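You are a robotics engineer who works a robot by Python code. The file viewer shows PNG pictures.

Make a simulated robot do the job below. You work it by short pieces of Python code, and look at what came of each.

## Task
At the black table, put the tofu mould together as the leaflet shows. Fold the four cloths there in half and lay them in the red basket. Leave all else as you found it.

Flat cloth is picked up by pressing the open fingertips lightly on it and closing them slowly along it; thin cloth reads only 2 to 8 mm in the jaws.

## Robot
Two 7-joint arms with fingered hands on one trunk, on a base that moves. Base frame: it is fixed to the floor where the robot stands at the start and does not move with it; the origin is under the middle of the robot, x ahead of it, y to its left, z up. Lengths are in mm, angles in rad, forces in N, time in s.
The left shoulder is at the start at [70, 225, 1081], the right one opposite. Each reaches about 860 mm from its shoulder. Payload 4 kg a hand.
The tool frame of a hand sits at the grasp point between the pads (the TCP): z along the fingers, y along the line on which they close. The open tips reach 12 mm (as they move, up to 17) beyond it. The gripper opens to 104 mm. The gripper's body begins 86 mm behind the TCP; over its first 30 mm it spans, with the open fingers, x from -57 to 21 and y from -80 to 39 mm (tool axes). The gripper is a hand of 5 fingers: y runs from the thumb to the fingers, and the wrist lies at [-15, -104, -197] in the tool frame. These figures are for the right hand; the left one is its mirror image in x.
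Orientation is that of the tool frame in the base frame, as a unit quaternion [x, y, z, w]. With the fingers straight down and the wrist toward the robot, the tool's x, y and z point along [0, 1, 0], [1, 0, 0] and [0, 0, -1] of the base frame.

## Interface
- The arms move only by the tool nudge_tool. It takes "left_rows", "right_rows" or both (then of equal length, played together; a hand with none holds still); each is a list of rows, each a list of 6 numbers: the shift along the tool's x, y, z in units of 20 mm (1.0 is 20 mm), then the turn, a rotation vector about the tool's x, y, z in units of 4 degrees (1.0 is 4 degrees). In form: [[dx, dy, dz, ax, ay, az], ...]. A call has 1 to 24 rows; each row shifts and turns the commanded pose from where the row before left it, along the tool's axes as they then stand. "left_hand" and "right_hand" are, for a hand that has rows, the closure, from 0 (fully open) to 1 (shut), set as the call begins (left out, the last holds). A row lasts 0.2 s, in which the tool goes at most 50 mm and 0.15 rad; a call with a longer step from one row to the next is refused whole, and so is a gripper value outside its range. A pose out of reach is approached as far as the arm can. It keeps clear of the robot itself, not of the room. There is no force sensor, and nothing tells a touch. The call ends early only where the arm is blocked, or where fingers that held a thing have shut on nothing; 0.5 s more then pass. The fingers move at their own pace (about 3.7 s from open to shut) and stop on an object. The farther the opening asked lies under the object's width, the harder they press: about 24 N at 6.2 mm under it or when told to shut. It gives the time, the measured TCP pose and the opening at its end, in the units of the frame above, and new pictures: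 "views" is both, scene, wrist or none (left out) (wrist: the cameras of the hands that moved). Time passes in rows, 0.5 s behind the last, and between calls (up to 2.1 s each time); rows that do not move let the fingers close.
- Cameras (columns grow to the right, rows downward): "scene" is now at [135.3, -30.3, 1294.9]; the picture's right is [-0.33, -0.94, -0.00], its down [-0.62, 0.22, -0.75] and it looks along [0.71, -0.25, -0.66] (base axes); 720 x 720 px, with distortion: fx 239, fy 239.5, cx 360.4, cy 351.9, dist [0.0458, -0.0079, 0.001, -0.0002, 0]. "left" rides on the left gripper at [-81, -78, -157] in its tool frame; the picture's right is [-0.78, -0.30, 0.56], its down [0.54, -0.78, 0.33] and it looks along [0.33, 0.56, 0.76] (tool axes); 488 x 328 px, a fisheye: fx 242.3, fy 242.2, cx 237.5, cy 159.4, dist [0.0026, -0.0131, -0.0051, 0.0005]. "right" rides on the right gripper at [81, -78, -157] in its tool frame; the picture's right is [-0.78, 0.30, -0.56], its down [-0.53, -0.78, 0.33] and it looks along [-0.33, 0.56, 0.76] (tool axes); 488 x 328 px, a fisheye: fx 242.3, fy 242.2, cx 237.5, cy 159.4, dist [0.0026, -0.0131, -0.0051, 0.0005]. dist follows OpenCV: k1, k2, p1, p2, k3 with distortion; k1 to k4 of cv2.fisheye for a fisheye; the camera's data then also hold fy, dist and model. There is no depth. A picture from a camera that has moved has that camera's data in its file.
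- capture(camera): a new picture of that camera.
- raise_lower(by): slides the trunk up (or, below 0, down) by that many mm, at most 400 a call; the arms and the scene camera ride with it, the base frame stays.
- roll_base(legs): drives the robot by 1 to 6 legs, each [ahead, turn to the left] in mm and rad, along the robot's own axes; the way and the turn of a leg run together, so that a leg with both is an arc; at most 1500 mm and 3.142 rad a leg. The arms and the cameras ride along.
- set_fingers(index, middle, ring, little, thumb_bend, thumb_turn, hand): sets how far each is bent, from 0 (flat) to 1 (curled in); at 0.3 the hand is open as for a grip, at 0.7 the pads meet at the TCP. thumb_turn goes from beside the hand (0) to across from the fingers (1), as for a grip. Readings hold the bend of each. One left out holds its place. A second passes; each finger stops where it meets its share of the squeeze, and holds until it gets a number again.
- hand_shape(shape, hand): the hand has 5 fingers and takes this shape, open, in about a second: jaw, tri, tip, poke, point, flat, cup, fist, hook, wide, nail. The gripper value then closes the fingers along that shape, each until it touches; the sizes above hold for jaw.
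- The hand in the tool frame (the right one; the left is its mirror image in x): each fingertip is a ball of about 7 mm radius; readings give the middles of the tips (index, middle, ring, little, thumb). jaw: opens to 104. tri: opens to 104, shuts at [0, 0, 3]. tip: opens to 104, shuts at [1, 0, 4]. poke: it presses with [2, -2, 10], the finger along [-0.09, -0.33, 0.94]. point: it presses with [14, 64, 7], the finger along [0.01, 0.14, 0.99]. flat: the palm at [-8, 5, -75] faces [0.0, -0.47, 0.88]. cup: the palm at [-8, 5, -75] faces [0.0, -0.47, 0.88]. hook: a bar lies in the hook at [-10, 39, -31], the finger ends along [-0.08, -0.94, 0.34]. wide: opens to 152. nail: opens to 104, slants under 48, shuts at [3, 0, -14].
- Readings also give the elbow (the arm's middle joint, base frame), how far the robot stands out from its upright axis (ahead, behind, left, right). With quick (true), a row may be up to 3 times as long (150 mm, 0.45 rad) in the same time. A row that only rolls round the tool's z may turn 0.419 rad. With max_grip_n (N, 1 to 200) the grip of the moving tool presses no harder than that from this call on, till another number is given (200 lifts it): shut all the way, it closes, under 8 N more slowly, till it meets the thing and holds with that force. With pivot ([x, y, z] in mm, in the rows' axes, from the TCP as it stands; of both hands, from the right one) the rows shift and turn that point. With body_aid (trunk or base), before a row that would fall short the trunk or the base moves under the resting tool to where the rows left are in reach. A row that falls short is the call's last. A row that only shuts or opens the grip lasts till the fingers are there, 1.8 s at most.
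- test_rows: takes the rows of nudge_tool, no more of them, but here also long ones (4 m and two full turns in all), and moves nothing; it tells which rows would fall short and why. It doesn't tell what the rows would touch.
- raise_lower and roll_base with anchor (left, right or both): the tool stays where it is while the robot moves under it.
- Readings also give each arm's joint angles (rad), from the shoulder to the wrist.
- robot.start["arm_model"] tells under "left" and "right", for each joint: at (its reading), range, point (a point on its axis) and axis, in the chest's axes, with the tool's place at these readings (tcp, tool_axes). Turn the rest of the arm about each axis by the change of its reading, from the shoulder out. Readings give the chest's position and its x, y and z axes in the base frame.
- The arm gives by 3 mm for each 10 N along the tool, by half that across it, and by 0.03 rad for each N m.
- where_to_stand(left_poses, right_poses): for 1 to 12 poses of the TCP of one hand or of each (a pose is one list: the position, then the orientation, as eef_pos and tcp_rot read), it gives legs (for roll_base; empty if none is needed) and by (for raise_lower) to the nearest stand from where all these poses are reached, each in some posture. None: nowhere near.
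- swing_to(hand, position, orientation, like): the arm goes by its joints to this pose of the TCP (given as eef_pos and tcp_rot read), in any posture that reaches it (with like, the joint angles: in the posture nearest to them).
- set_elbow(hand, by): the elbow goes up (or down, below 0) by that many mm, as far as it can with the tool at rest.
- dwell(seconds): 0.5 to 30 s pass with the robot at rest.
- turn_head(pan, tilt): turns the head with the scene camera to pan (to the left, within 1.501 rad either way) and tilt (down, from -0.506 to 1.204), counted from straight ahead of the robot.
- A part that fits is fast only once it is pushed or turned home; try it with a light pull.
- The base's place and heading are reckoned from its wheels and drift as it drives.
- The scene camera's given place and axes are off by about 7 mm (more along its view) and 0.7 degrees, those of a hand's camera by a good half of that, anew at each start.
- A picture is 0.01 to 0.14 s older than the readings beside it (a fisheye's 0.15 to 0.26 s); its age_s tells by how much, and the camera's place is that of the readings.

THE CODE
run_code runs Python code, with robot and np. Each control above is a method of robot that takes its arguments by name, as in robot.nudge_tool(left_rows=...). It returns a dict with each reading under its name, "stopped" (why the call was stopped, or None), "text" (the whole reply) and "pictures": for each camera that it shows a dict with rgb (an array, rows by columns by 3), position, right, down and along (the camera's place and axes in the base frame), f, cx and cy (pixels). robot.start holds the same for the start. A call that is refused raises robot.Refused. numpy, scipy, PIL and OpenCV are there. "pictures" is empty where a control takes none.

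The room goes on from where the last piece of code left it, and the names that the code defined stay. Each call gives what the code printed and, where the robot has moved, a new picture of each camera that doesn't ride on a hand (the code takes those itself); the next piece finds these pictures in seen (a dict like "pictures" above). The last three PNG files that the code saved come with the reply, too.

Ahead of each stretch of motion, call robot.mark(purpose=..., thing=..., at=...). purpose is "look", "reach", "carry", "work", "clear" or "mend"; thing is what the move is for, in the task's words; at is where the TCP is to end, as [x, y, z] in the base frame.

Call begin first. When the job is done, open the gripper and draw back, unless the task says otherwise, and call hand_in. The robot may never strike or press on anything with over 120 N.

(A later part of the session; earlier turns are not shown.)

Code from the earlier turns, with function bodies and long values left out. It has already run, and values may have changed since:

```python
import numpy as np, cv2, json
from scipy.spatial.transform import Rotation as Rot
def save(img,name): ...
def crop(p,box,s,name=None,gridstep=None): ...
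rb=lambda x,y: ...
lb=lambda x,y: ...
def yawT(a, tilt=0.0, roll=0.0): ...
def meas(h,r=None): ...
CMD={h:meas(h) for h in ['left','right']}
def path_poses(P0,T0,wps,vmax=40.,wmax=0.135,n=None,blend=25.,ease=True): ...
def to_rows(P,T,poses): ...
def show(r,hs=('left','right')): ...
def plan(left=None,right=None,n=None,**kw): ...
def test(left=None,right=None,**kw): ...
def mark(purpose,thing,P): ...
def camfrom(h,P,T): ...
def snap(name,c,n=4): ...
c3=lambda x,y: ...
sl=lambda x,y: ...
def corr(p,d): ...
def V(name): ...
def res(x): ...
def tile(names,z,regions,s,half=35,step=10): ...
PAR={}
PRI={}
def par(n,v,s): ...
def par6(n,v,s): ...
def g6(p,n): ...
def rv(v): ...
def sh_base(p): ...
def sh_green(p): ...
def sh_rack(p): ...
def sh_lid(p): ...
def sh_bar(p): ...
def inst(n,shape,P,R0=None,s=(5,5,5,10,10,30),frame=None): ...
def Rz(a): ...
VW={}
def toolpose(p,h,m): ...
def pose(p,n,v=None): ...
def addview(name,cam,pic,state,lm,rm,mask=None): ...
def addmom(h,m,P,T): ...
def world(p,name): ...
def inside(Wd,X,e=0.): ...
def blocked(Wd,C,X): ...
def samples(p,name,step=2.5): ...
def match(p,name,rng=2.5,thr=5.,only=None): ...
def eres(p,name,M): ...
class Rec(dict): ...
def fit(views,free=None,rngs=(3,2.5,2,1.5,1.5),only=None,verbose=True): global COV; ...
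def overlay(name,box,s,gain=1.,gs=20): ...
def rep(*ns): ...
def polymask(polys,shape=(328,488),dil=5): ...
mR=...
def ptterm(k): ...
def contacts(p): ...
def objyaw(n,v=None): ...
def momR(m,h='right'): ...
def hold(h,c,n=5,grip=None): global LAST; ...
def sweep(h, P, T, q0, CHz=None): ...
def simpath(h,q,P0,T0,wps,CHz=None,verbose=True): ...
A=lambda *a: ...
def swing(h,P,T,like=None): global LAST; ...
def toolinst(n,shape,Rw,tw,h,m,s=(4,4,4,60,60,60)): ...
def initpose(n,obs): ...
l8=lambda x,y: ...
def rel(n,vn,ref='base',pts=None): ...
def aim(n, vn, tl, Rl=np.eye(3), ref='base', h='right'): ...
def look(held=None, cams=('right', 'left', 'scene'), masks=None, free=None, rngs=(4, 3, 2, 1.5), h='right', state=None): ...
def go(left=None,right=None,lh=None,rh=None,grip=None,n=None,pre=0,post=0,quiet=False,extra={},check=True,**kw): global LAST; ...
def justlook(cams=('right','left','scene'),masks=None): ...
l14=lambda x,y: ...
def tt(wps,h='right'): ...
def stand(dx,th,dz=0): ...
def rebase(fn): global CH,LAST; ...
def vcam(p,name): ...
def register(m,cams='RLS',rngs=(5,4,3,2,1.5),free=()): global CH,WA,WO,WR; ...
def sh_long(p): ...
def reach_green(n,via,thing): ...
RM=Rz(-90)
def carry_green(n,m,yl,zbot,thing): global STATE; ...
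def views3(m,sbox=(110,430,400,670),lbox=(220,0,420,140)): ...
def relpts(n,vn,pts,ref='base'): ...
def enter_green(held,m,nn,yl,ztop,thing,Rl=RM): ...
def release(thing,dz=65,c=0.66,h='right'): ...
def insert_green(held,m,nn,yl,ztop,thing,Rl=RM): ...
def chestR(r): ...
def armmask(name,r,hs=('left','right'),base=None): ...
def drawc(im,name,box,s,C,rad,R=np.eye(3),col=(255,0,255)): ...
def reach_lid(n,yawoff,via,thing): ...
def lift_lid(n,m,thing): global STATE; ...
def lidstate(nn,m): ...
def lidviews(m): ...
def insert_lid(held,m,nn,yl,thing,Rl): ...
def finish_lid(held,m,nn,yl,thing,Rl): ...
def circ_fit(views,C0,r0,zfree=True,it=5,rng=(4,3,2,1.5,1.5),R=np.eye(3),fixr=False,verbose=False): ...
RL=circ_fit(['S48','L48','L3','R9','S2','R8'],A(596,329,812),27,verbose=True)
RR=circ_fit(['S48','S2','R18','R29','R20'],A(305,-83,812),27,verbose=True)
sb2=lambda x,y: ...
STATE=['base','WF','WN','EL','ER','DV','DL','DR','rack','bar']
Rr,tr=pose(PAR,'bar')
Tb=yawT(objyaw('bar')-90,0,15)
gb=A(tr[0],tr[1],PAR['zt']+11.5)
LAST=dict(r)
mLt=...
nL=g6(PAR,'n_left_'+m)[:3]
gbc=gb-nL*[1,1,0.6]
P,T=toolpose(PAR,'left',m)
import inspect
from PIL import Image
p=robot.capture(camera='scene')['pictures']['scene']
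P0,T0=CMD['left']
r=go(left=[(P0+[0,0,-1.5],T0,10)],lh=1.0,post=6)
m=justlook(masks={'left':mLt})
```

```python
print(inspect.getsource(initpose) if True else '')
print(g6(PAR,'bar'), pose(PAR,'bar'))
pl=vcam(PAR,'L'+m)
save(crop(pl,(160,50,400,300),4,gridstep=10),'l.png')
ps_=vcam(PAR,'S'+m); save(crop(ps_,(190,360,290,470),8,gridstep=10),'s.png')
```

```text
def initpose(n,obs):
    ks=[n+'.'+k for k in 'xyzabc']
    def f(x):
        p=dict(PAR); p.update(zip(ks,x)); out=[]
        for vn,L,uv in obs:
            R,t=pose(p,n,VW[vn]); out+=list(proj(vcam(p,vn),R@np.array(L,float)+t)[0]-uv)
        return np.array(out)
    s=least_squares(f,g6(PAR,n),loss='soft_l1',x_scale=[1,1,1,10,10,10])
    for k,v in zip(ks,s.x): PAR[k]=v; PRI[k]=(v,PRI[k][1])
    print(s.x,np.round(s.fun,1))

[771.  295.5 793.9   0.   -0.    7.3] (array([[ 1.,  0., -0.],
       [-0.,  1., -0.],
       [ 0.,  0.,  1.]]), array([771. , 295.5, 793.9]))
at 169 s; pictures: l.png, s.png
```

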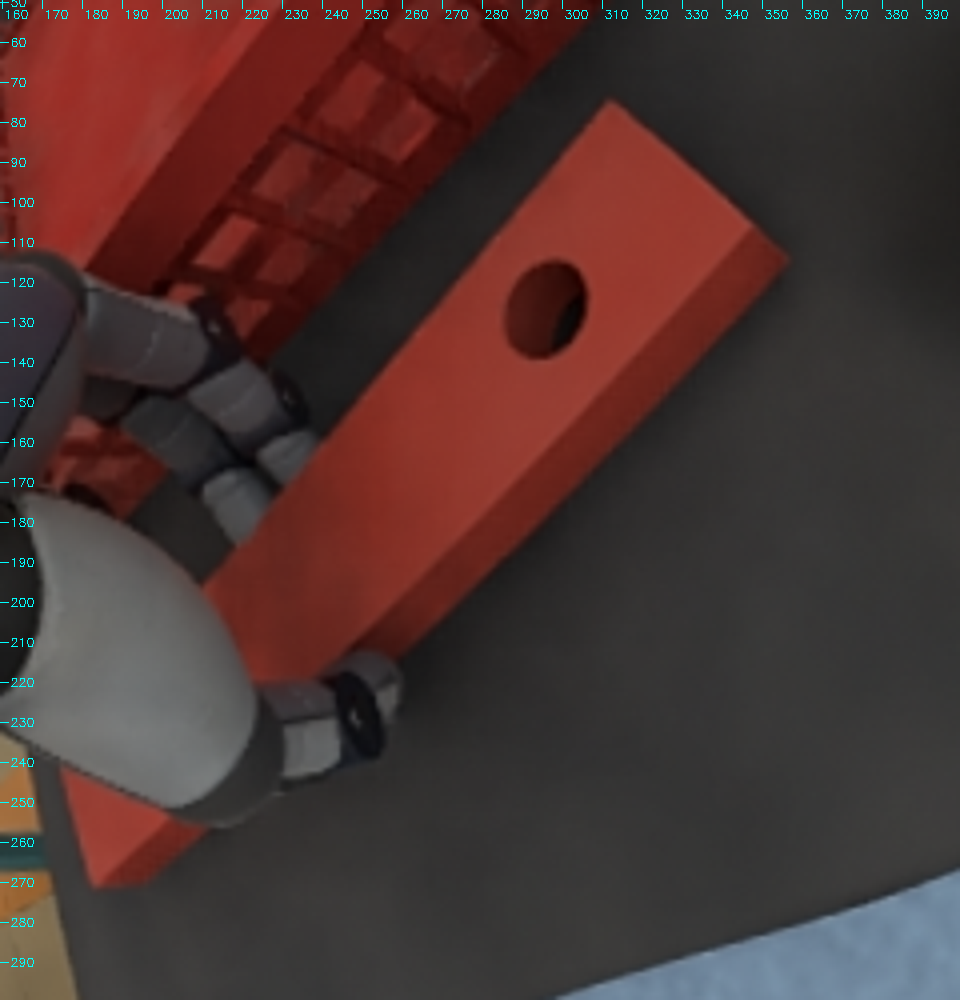

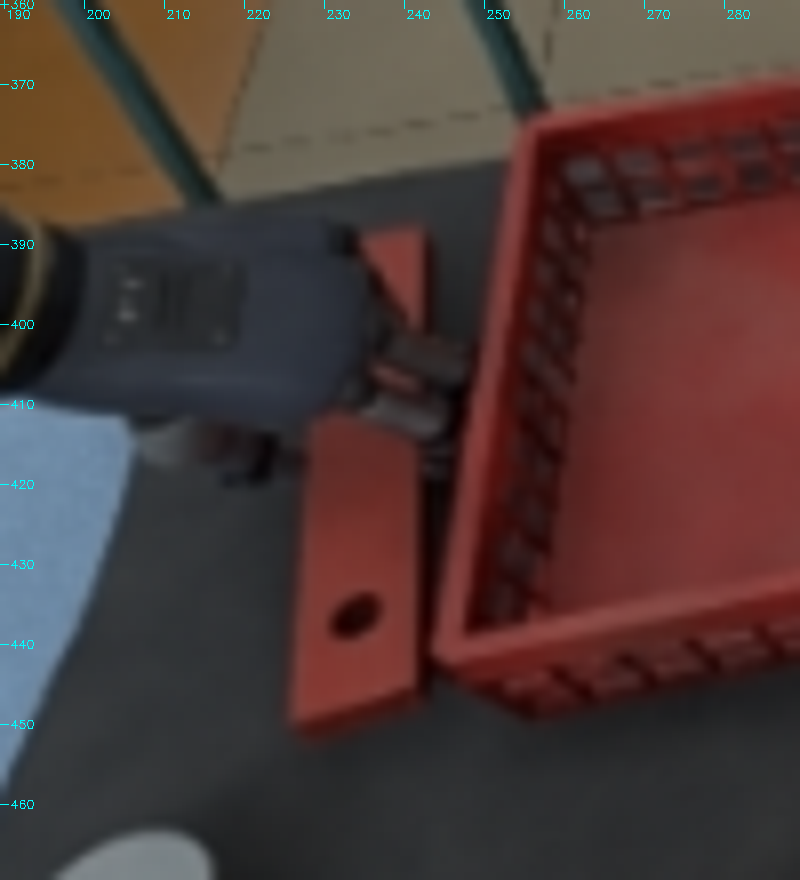

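```python
toolinst('barh','bar',*pose(PAR,'bar'),'left',m,s=(6,6,6,150,150,150))
STATE[STATE.index('bar')]='barh'
m=justlook(masks={'left':mLt})
initpose('barh',[('L'+m,(-110.5,-20,0),(312,74)),('L'+m,(-110.5,20,0),(347,105)),('L'+m,(-110.5,20,-14),(356.5,114)),('L'+m,(-75,0,0),(295.5,126.5)),('L'+m,(110.5,20,0),(182.5,271)),('S'+m,(-110.5,20,0),(225.3,449.8)),('S'+m,(-110.5,-20,0),(241.5,445)),('S'+m,(110.5,-20,0),(242.3,388)),('S'+m,(-75,0,0),(233.4,436))])
fit(['L'+m,'S'+m,'R'+m],free=['barh','n_left_'+m,'n_right_'+m,'n_S'+m],rngs=(3,2,1.5))
R,t=pose(PAR,'barh',VW['L'+m]); print(t,np.degrees(Rot.from_matrix(R).as_rotvec()))
tips=np.array(LAST['left_fingertips']); P,T=toolpose(PAR,'left',m); print(((tips@T.T+P)-t)@R)
save(overlay('L'+m,(100,40,420,300),3),'l.png')
```

```text
[  -0.6    3.6   -0.6   65.1   -8.1 -104.3] [ 0.3 -0.   0.2  0.1 -0.4 -0.6 -0.4  0.5 -0.   0.3 -0.1  0.3 -0.4  0.4  1.1 -0.3  0.6  0.5]
{'L56': (259, 0.18), 'S56': (878, 0.22), 'R56': (481, 0.29)}
[770.8 289.2 793.9] [1.3 0.5 6.3]
[[ -9.2 -24.1  -5.1]
 [  8.8 -22.3  -1.1]
 [  9.8  12.4  64.2]
 [ 18.7  10.5  72.5]
 [  0.5  25.6  -4.4]]
at 169 s; pictures: l.png
```

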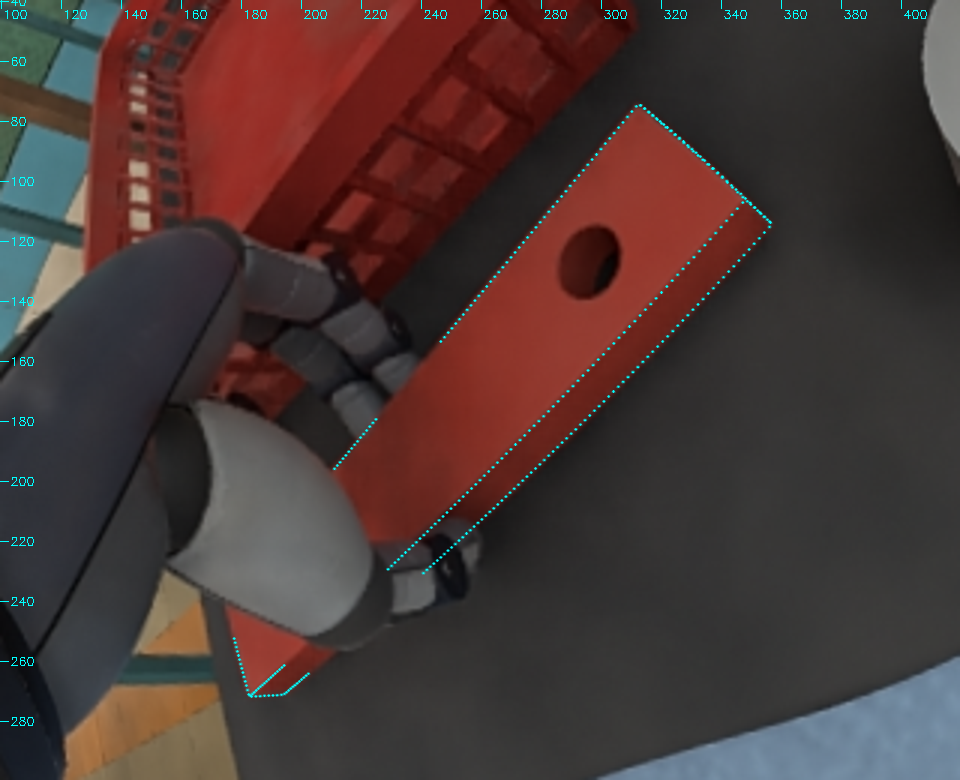

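```python
P0,T0=CMD['left']; mark("carry","red bar",A(423,152,885))
r=go(left=[(P0+[-2,0,14],T0,30),(A(750,300,870),T0)],post=1)
print(r['left_fingertips'],r['left_bend'])
m,nn=look('barh',masks={'left':mLt},h='left',rngs=(6,4,3,2,1.5))
R,t=pose(PAR,nn,VW['L'+m]); print(t,np.degrees(Rot.from_matrix(R).as_rotvec()))
tips=np.array(LAST['left_fingertips']); P,T=toolpose(PAR,'left',m); print(((tips@T.T+P)-t)@R)
save(overlay('L'+m,(100,40,420,300),3),'l.png')
```

```text
t 170.2 stopped None
left P [750.  299.6 869.6] err [-0.  -0.4 -0.4] rot err(deg,W) [-0.14, 0.17, 0.08] open 32.5 q [1.07, 0.54, -1.05, 0.89, 1.75, -1.22, -1.68] elbow [ 406.  428. 1099.]
[[-9.2, 25.9, 3.6], [7.5, 23.9, 5.0], [24.5, -3.1, -65.9], [36.9, -6.2, -70.6], [0.8, -24.2, 2.8]] [0.56, 0.56, 1.0, 1.0, 0.56, 1.0]
{'R57': (489, 0.29), 'L57': (270, 0.4), 'S57': (952, 0.23)}
in-hand change [  0.9  -2.9  -2.1  -2.3 -12.7  43.3] +- [ 0.5  0.4  0.5 22.5  5.3  6.9]
[749.6 299.2 872.6] [2.5 1.3 4.1]
[[ -9.4 -25.3  -7.9]
 [  7.2 -24.4  -4.7]
 [  5.9   6.   66.9]
 [ 16.7   8.7  74.7]
 [  3.7  24.1  -6.6]]
at 170 s; pictures: scene, l.png
```

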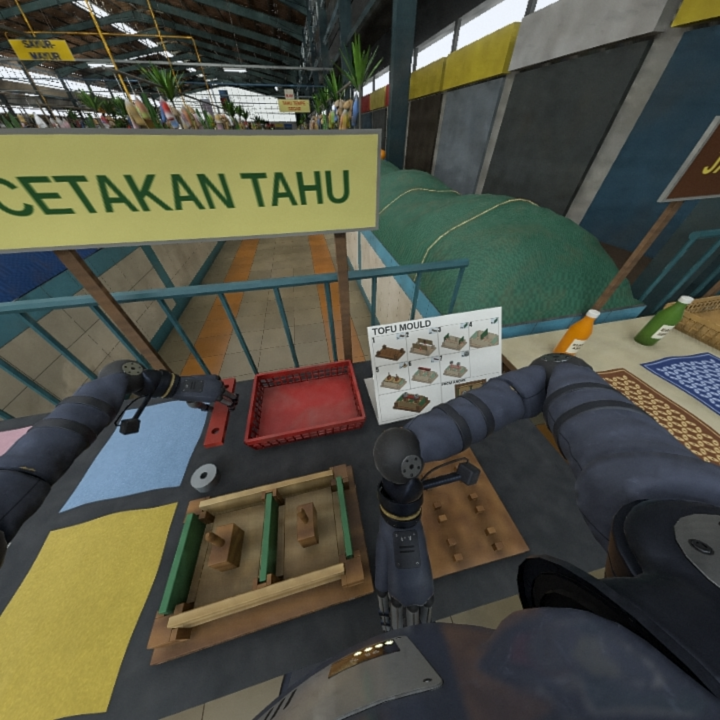

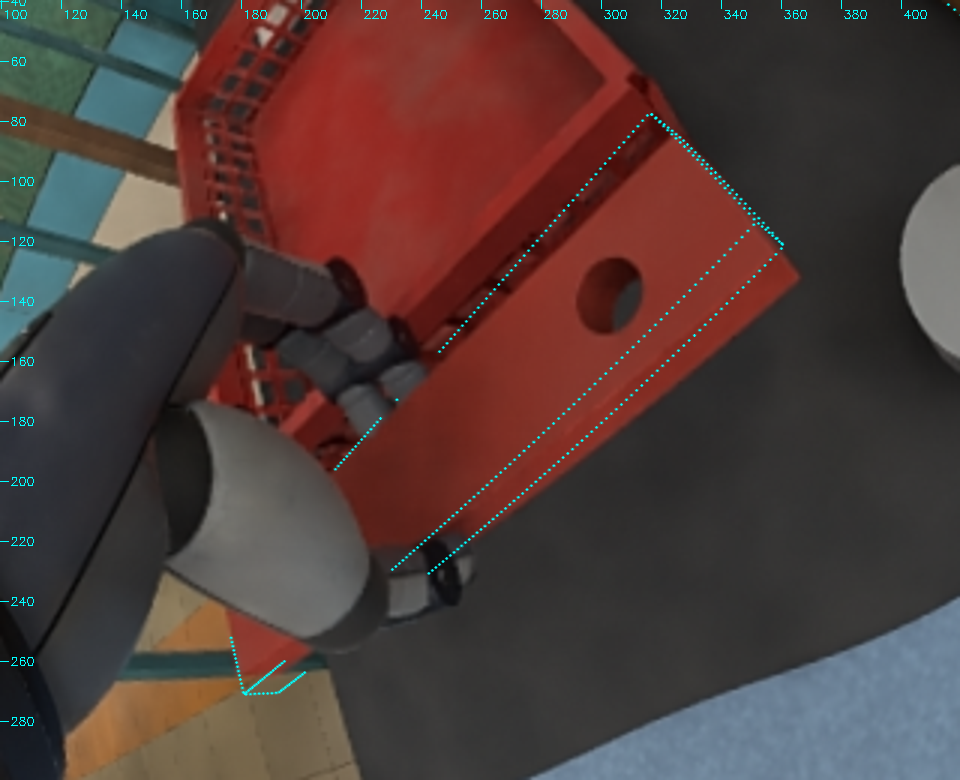

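```python
save(crop(vcam(PAR,'L'+m),(160,50,400,300),4,gridstep=10),'l.png')
save(crop(vcam(PAR,'S'+m),(170,360,270,470),8,gridstep=10),'s.png')
save(crop(vcam(PAR,'R'+m),(0,0,488,328),2,gridstep=20),'r.png')
```

```text
at 170 s; pictures: l.png, s.png, r.png
```

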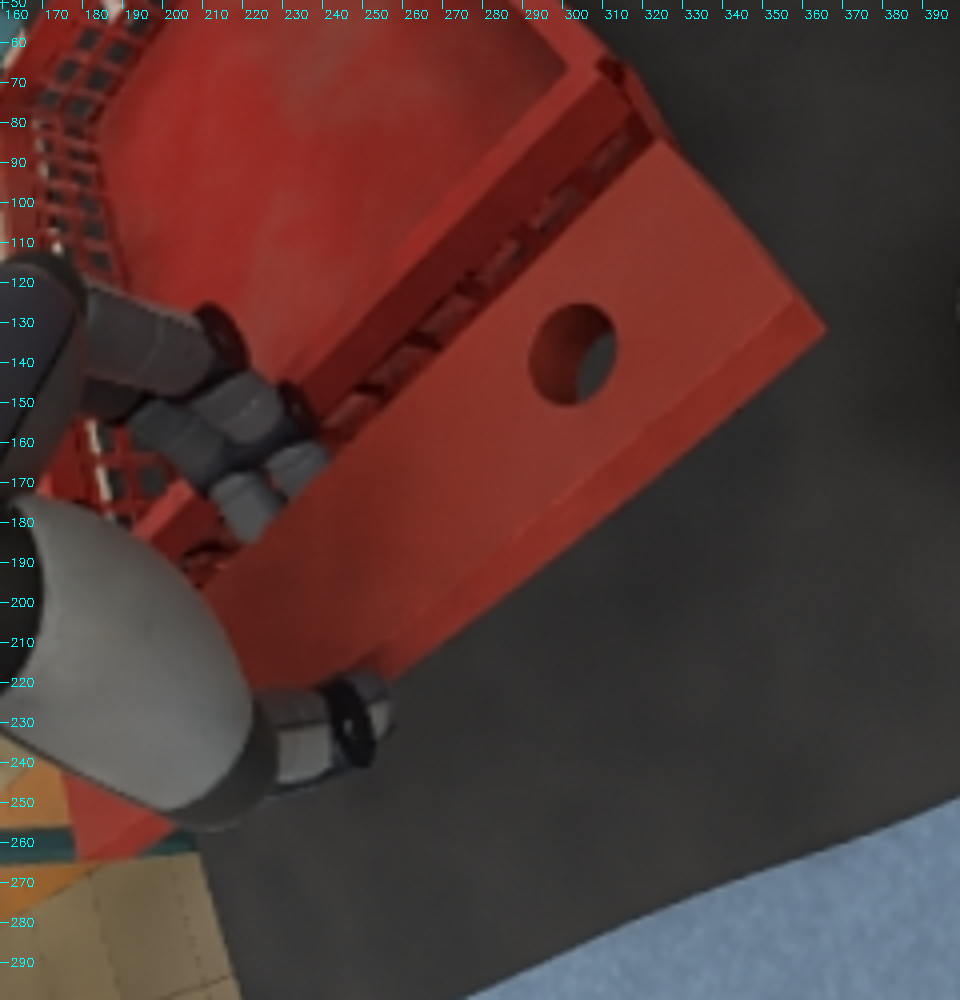

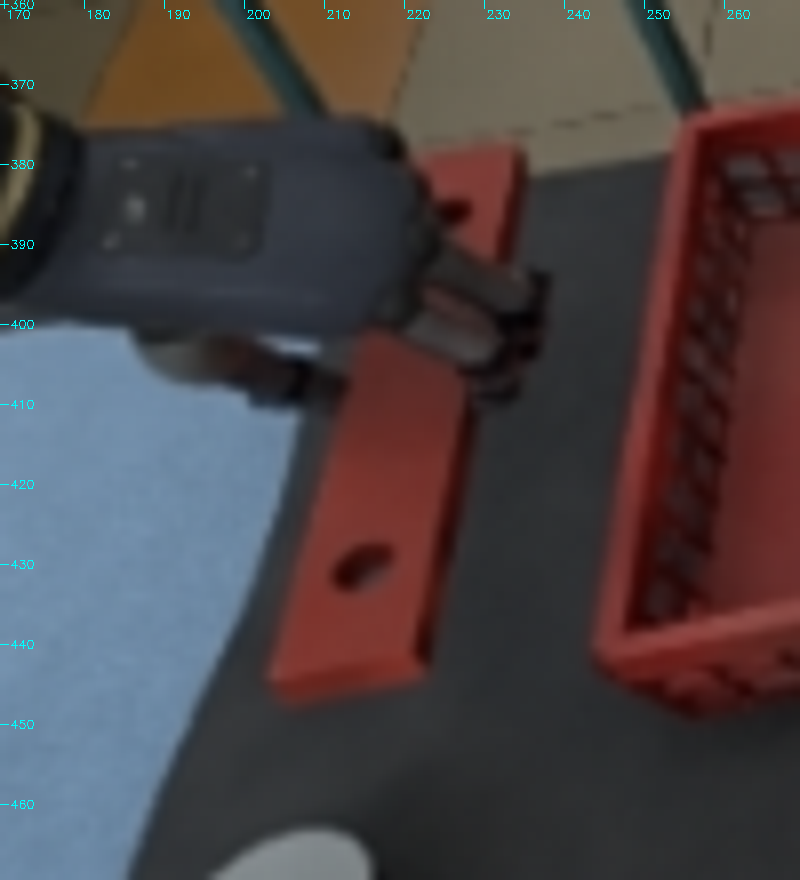

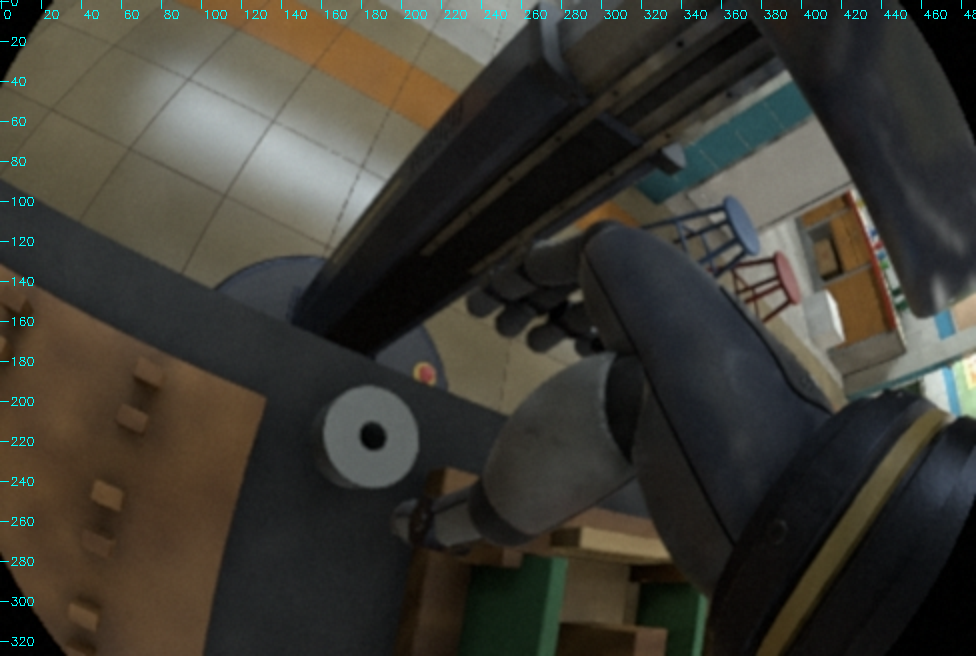

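```python
initpose(nn,[('L'+m,(-110.5,-20,0),(324.5,83.5)),('L'+m,(-110.5,20,0),(357.5,122.5)),('L'+m,(-110.5,20,-14),(365.5,131)),('L'+m,(-75,0,0),(302.3,137.5)),('L'+m,(110.5,20,0),(178,264)),('S'+m,(-110.5,20,0),(202.6,444)),('S'+m,(-110.5,-20,0),(220.5,440.5)),('S'+m,(110.5,-20,0),(233.3,377.3)),('S'+m,(-75,0,0),(214.3,429.8)),('S'+m,(75,0,0),(225,385.4))])
fit(['L'+m,'S'+m,'R'+m],free=[nn,'n_left_'+m,'n_right_'+m,'n_S'+m],rngs=(2,1.5,1.5))
for k in 'xyzabc': PAR['barh.'+k]=PAR[nn+'.'+k]
R,t=pose(PAR,nn,VW['L'+m]); print(t,np.degrees(Rot.from_matrix(R).as_rotvec()))
tips=np.array(LAST['left_fingertips']); P,T=toolpose(PAR,'left',m); print(((tips@T.T+P)-t)@R)
save(overlay('L'+m,(100,40,420,300),3),'l.png')
save(overlay('S'+m,(170,360,270,470),8),'s.png')
```

```text
[ 0.2  1.2 -1.3 58.2 -0.2 -0.1] [ 0.1 -0.3 -0.1  0.3  0.3 -0.2 -1.1  0.2 -0.2  0.9 -0.2  0.8  0.1  0.9  1.3 -0.2  0.5  0.5  0.6  1.1]
{'L57': (362, 0.23), 'S57': (958, 0.23), 'R57': (489, 0.29)}
[749.9 298.6 869.9] [2.  0.3 0.6]
[[ -8.3 -25.1  -5.4]
 [  8.2 -23.2  -2.4]
 [  6.6   6.5  69.4]
 [ 17.4   9.8  77. ]
 [  1.9  25.   -3.8]]
at 170 s; pictures: l.png, s.png
```

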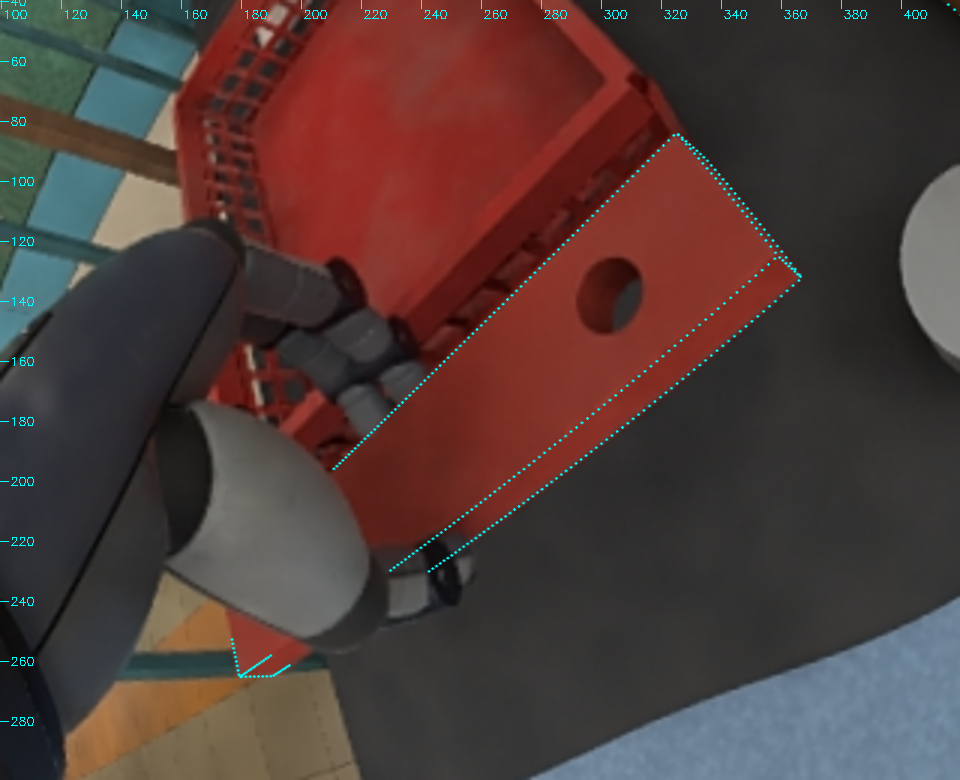

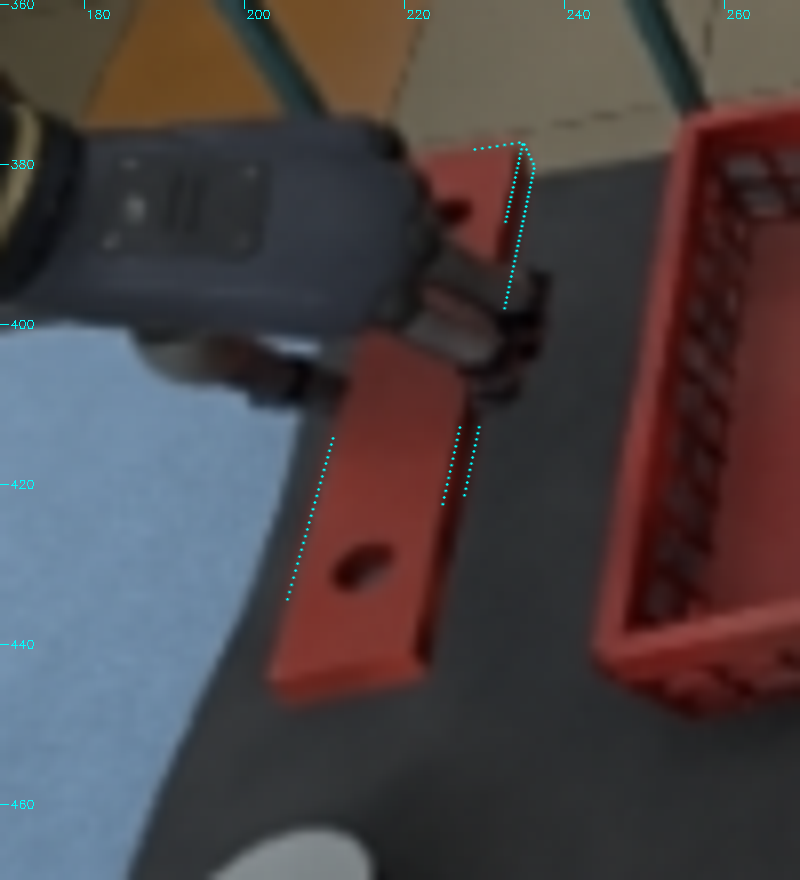

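```python
Pg,Tg=aim(nn,'L'+m,(-1.05,-0.8,140+14+14),RM,h='left'); print(Pg,np.degrees(Rot.from_matrix(Tg@yawT(-180,0,15).T).as_rotvec()))
wps=[(A(640,280,975),yawT(-115,0,15)),(A(480,190,1000),yawT(-160,0,15)),(Pg,Tg)]
tt(wps,'left')
r=go(left=wps,post=2)
m,nn=look('barh',masks={'left':mLt},h='left')
rel(nn,'L'+m,pts=[(-75,0,-14),(75,0,-14)])
rel('DL','L'+m);rel('DR','L'+m)
save(overlay('L'+m,(60,0,488,328),2.4),'l.png')
save(overlay('S'+m,(140,420,400,680),4),'s.png')
```

```text
[423.7 151.9 970. ] [-0.3  2.  -1.3]
14 every row is in reach
t 173.6 stopped None
left P [424.2 151.9 969.6] err [ 0.5  0.  -0.4] rot err(deg,W) [-0.03, -0.08, 0.13] open 31.9 q [1.1, 0.66, -1.24, 2.0, 1.98, -1.79, -1.97] elbow [ 389.  457. 1113.]
{'R58': (481, 0.29), 'L58': (1722, 0.23), 'S58': (895, 0.26)}
in-hand change [  0.3   0.7  -0.3  17.  -13.5   6.6] +- [ 0.3  0.3  0.6 12.2  6.6  6.6]
barh_58 in base [  0.2  -2.2 169.1] rot deg [1.51, -0.58, -90.14]
[[  0.7  73.  155.9]
 [  0.4 -77.  154.4]]
DL in base [-0.8 74.6 14.7] rot deg [0.06, 0.08, 88.89]
DR in base [ -1.3 -76.2  16. ] rot deg [-0.15, -0.01, -89.82]
at 174 s; pictures: scene, l.png, s.png
```

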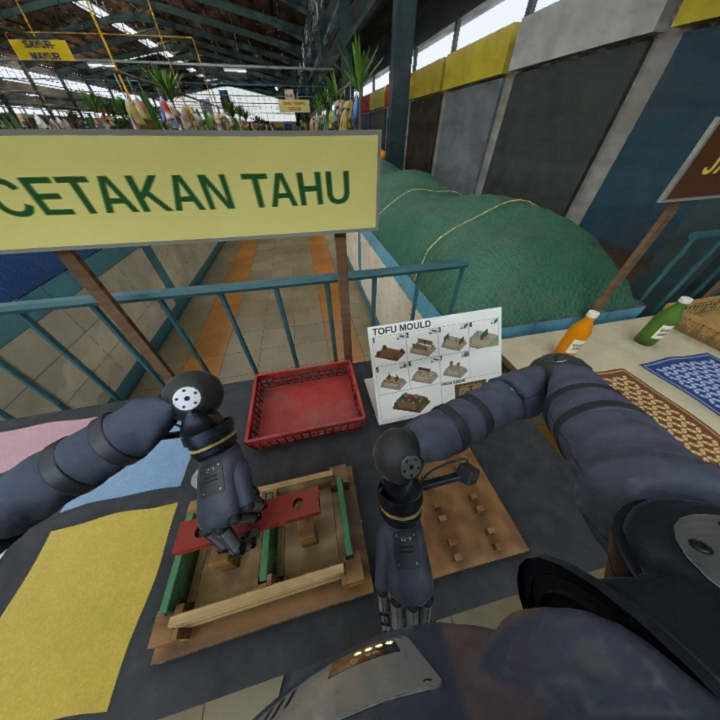

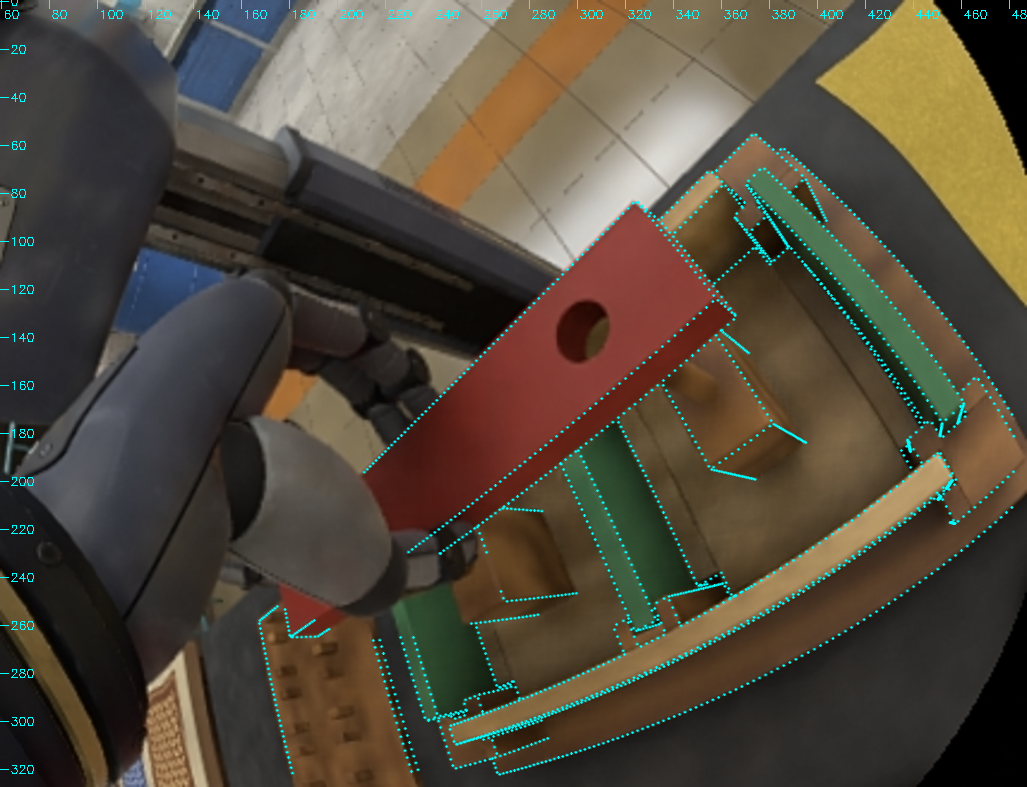

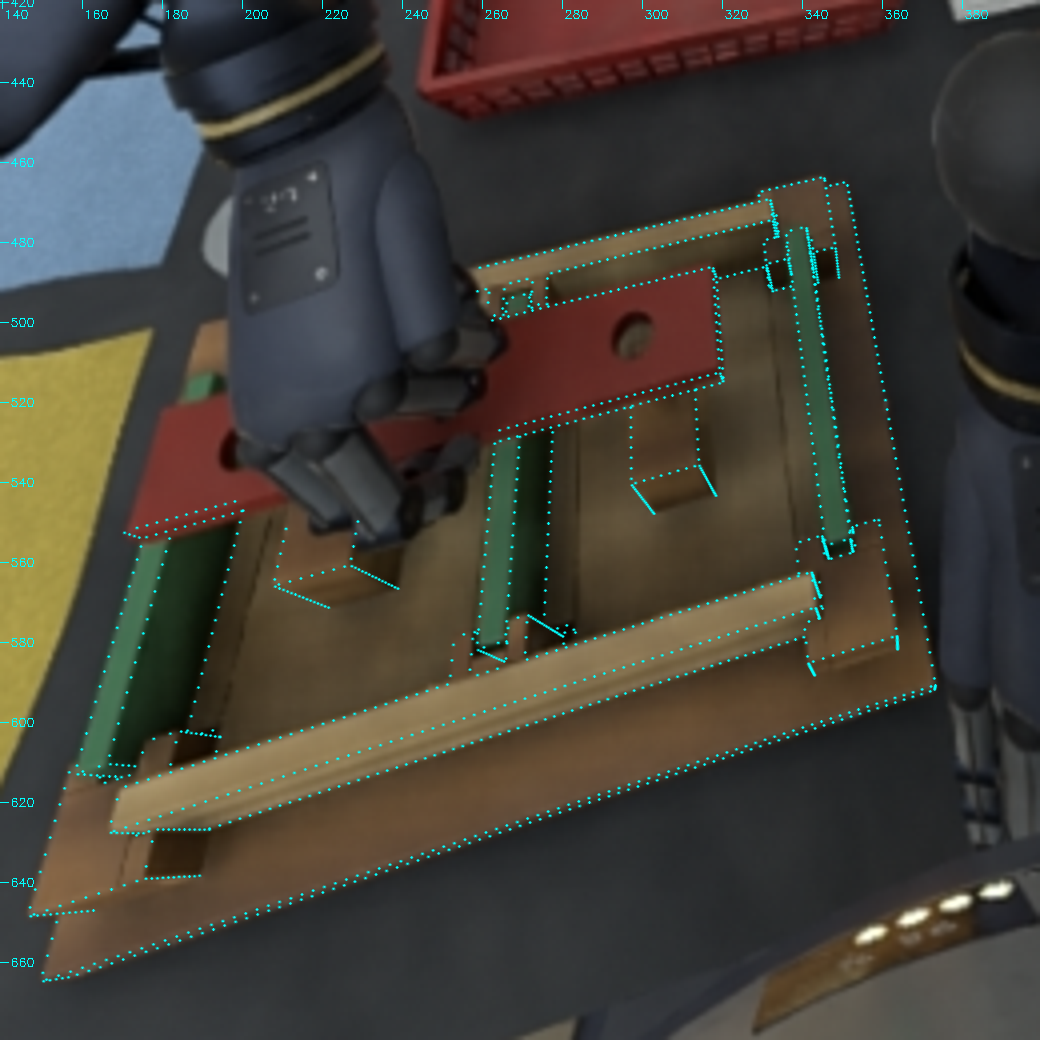

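```python
P1,T1=aim(nn,'L'+m,(-1.05,-0.8,160),RM,h='left'); P2,T2=aim(nn,'L'+m,(-1.05,-0.8,140),RM,h='left')
r=go(left=[(P1,T1,30),(P2,T2,30)],post=1)
m,nn=look('barh',masks={'left':mLt},h='left')
rel(nn,'L'+m,pts=[(-75,0,-14),(75,0,-14)])
save(overlay('L'+m,(160,40,420,300),3.5),'l.png')
save(overlay('S'+m,(140,420,400,680),4),'s.png')
```

```text
t 174.5 stopped None
left P [424.  152.8 940.2] err [ 1.6 -0.4 -0.6] rot err(deg,W) [-0.13, 0.11, 0.07] open 22.0 q [1.04, 0.66, -1.27, 1.96, 1.94, -1.77, -2.03] elbow [ 381.  456. 1099.]
{'R59': (477, 0.41), 'L59': (1549, 0.28), 'S59': (869, 0.26)}
in-hand change [ -1.9  -1.8  -1.9 -41.2  16.3 -20.9] +- [ 0.7  0.3  0.6 23.6  7.   6.8]
barh_59 in base [  1.3   0.8 142.1] rot deg [-3.01, 1.43, -89.45]
[[ -0.2  75.6 126.8]
 [  1.3 -74.4 129.4]]
at 174 s; pictures: scene, l.png, s.png
```

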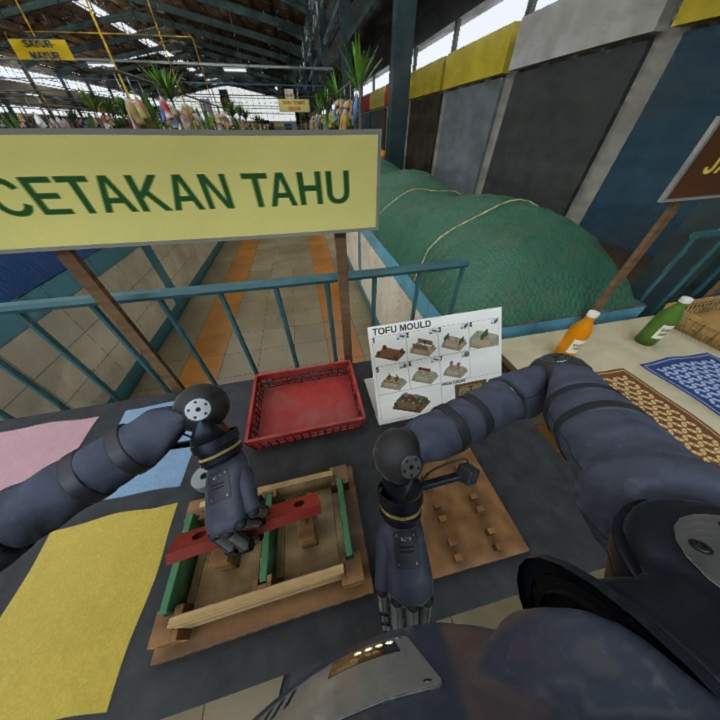

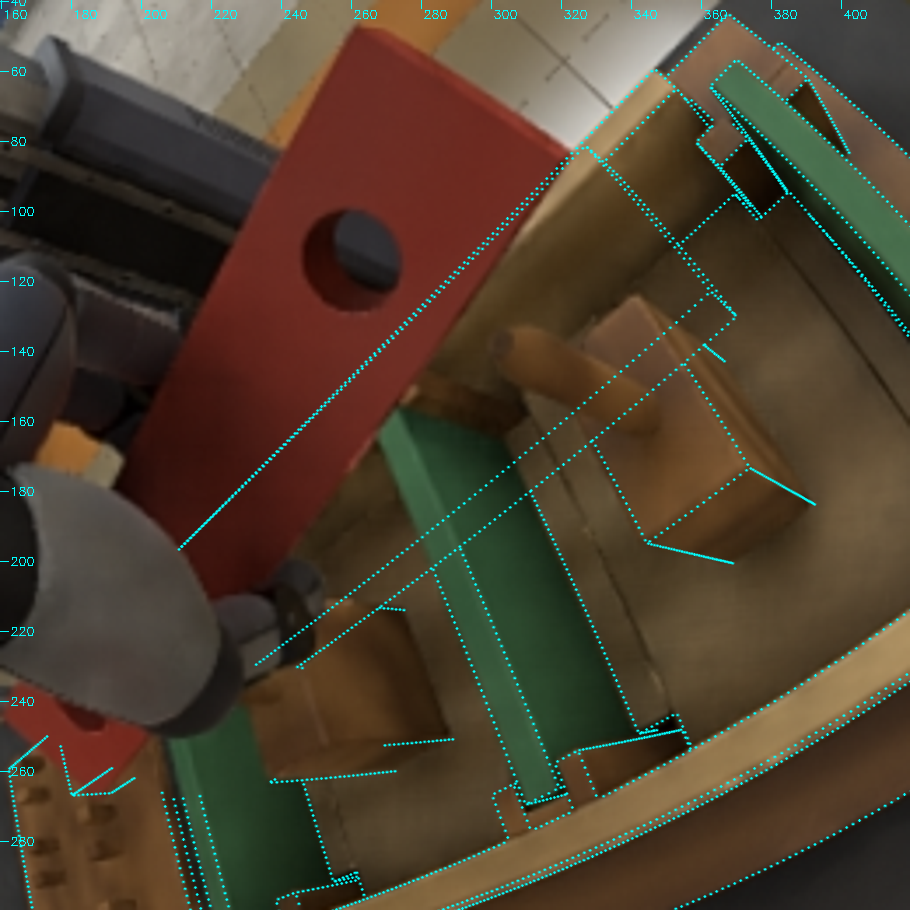

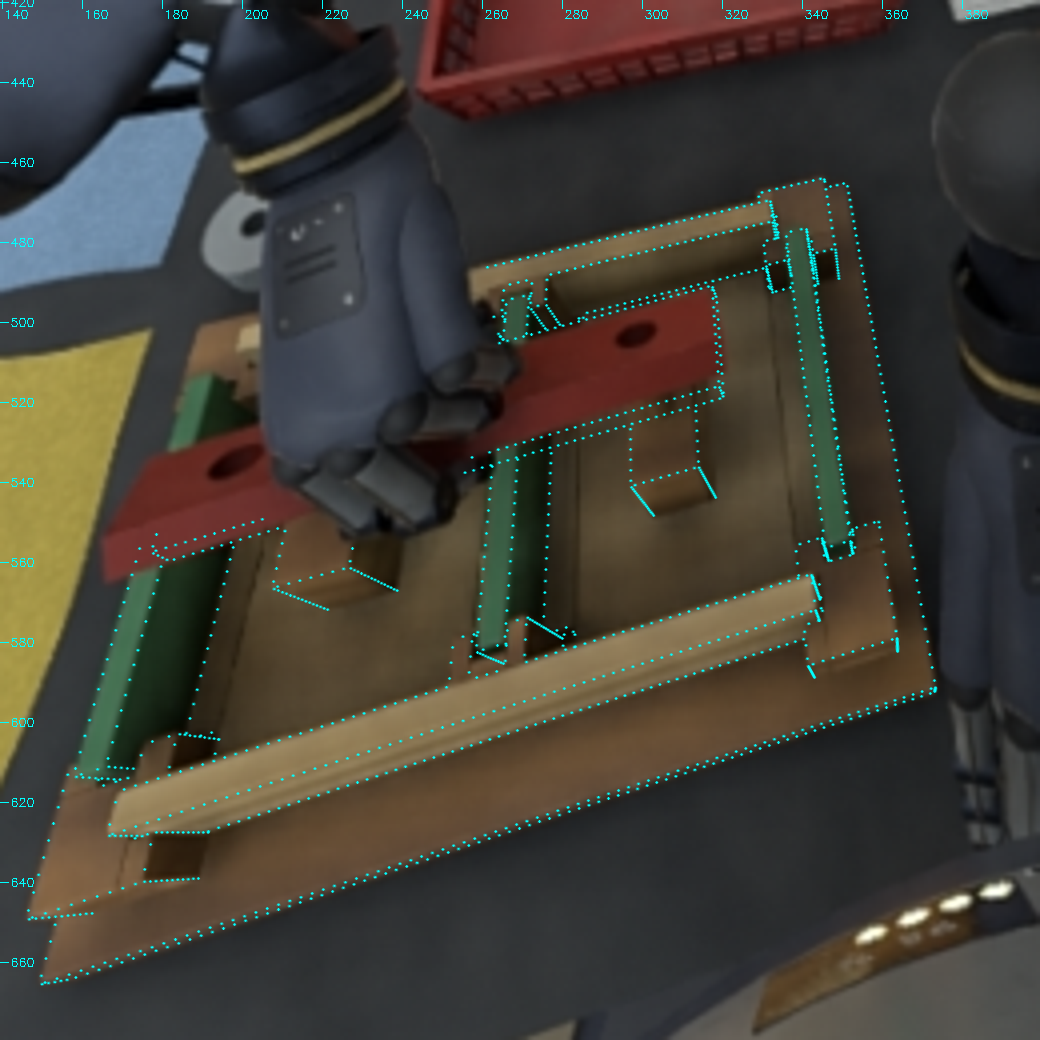

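```python
print(LAST['left_fingertips'],LAST['left_bend'])
r=robot.capture(camera='left'); print({k:r[k] for k in r if k.startswith('left') or k=='time_s'})
m=justlook(masks={'left':mLt})
save(crop(vcam(PAR,'L'+m),(140,30,400,300),3.7,gridstep=10),'l.png')
save(crop(vcam(PAR,'S'+m),(150,470,340,590),5.5,gridstep=10),'s.png')
```

```text
[[-8.9, 16.4, 0.4], [10.2, 6.8, -0.8], [24.5, -3.1, -65.9], [36.9, -6.2, -70.6], [-2.1, -11.0, -0.1]] [0.66, 0.71, 1.0, 1.0, 0.62, 1.0]
{}
at 174 s; pictures: l.png, s.png
```

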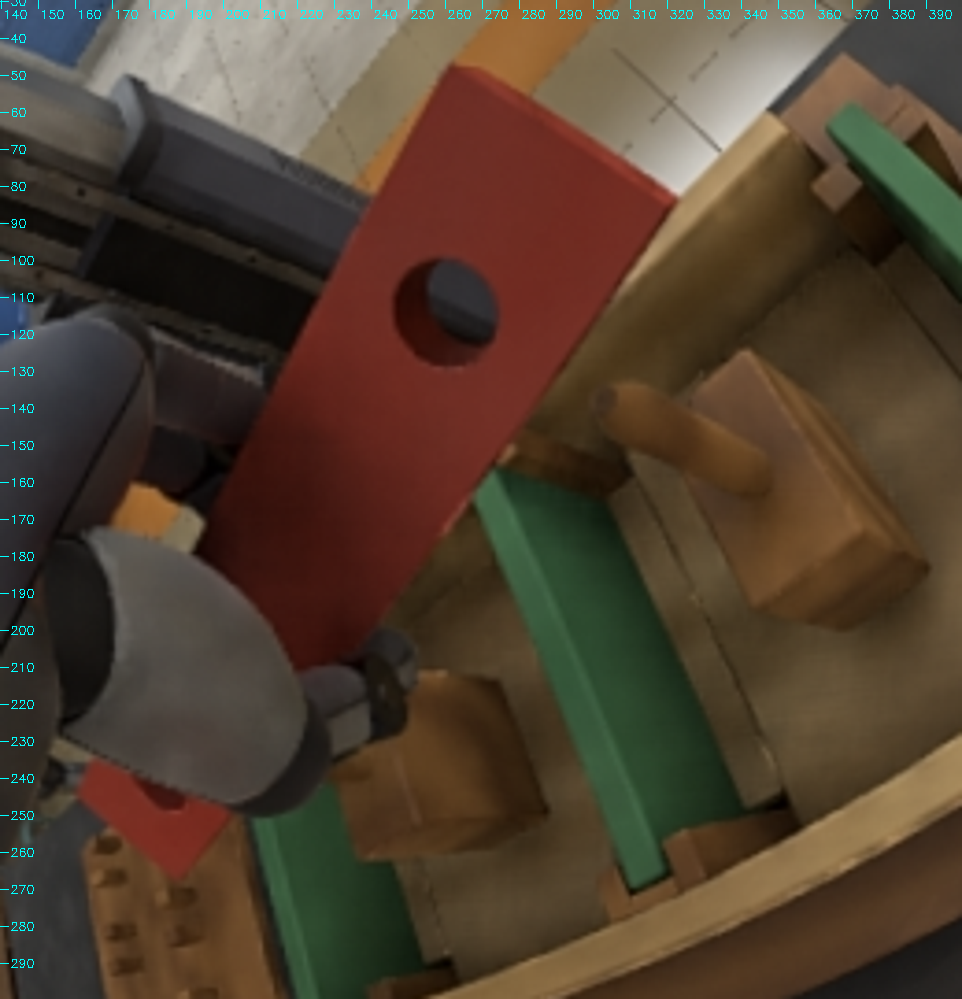

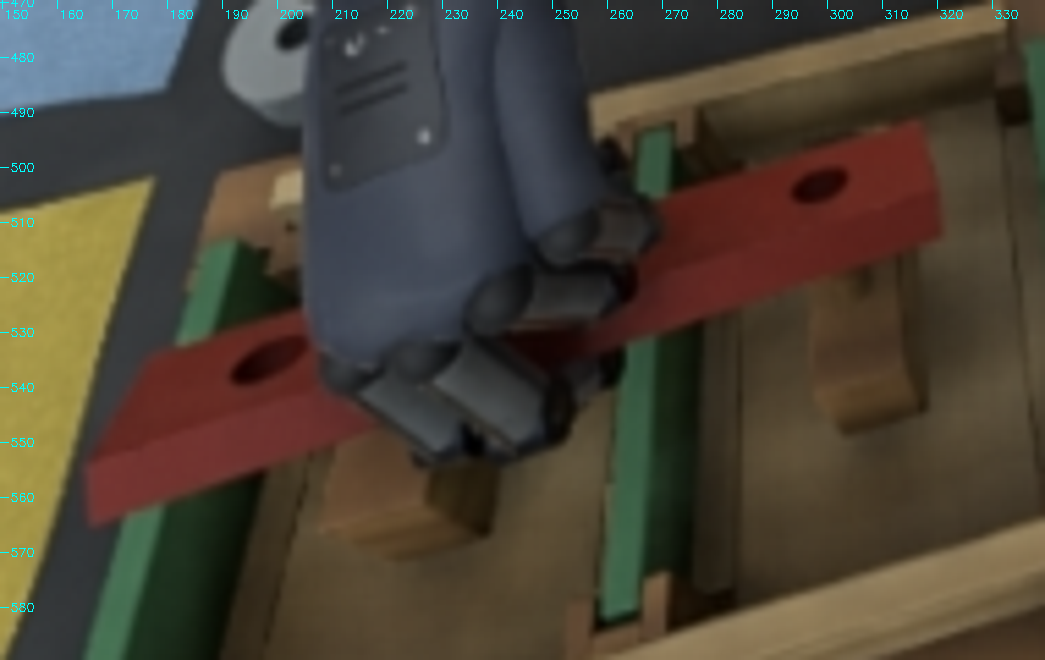

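```python
initpose('barh',[('L'+m,(-110.5,-20,0),(261,47)),('L'+m,(-110.5,20,0),(320,85)),('L'+m,(-75,0,0),(260,114)),('L'+m,(110.5,20,0),(188.5,266.5)),('L'+m,(110.5,-20,0),(160,243)),
('S'+m,(-110.5,20,0),(177,533.5)),('S'+m,(-110.5,-20,0),(165.3,553)),('S'+m,(-110.5,-20,-14),(165.5,565)),('S'+m,(110.5,20,0),(316.5,491)),('S'+m,(110.5,-20,0),(320,503)),('S'+m,(110.5,-20,-14),(320.5,512.5)),('S'+m,(-75,0,0),(198,535)),('S'+m,(75,0,0),(298.3,503))])
fit(['L'+m,'S'+m,'R'+m],free=['barh','n_left_'+m,'n_right_'+m,'n_S'+m],rngs=(2,1.5,1.5))
R,t=pose(PAR,'barh',VW['L'+m]); print(t,np.degrees(Rot.from_matrix(R@RM.T).as_rotvec()))
tips=np.array(LAST['left_fingertips']); P,T=toolpose(PAR,'left',m); print(((tips@T.T+P)-t)@R)
rel('barh','L'+m,pts=[(-75,0,-14),(75,0,-14),(-75,20,-14),(75,20,-14),(-75,-20,-14),(75,-20,-14)])
Rb,tb=pose(PAR,'base',VW['L'+m]); pins=np.array([(-0.8,74.6,140),(-1.3,-76.2,140)])@Rb.T+tb; print('pins in bar',(pins-t)@R)
save(overlay('L'+m,(140,30,400,300),3.7),'l.png')
save(overlay('S'+m,(150,470,340,590),5.5),'s.png')
```

```text
[   8.     2.9  -22.1 -607.5 -115.1 -332.4] [-0.6  0.1  1.5  2.1 -0.9  2.9 -0.5  1.6  0.2  1.5 -1.8  1.2 -2.2  1.7 -1.6 -0.2  0.1  0.9 -0.3  1.3 -0.   0.  -0.3  0.2 -0.3  0.9]
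{'L60': (1913, 0.28), 'S60': (897, 0.25), 'R60': (487, 0.42)}
[421.8 150.2 965.6] [ 5.8 41.1  7.9]
[[ -7.7   7.8 -28.8]
 [ 10.3   8.2 -17.2]
 [ -1.5 -23.4  41.1]
 [  8.3 -27.7  49.6]
 [  1.6  26.5  -9.8]]
barh in base [ -1.5  -2.6 163.6] rot deg [-27.19, 35.91, -77.52]
[[-18.1  71.9 163.6]
 [ -3.5 -75.9 142.6]
 [ -3.2  75.2 150.6]
 [ 11.4 -72.6 129.6]
 [-33.   68.6 176.5]
 [-18.3 -79.2 155.5]]
pins in bar [[-72.7  28.6 -20.3]
 [ 75.8   3.2 -14.5]]
at 174 s; pictures: l.png, s.png
```

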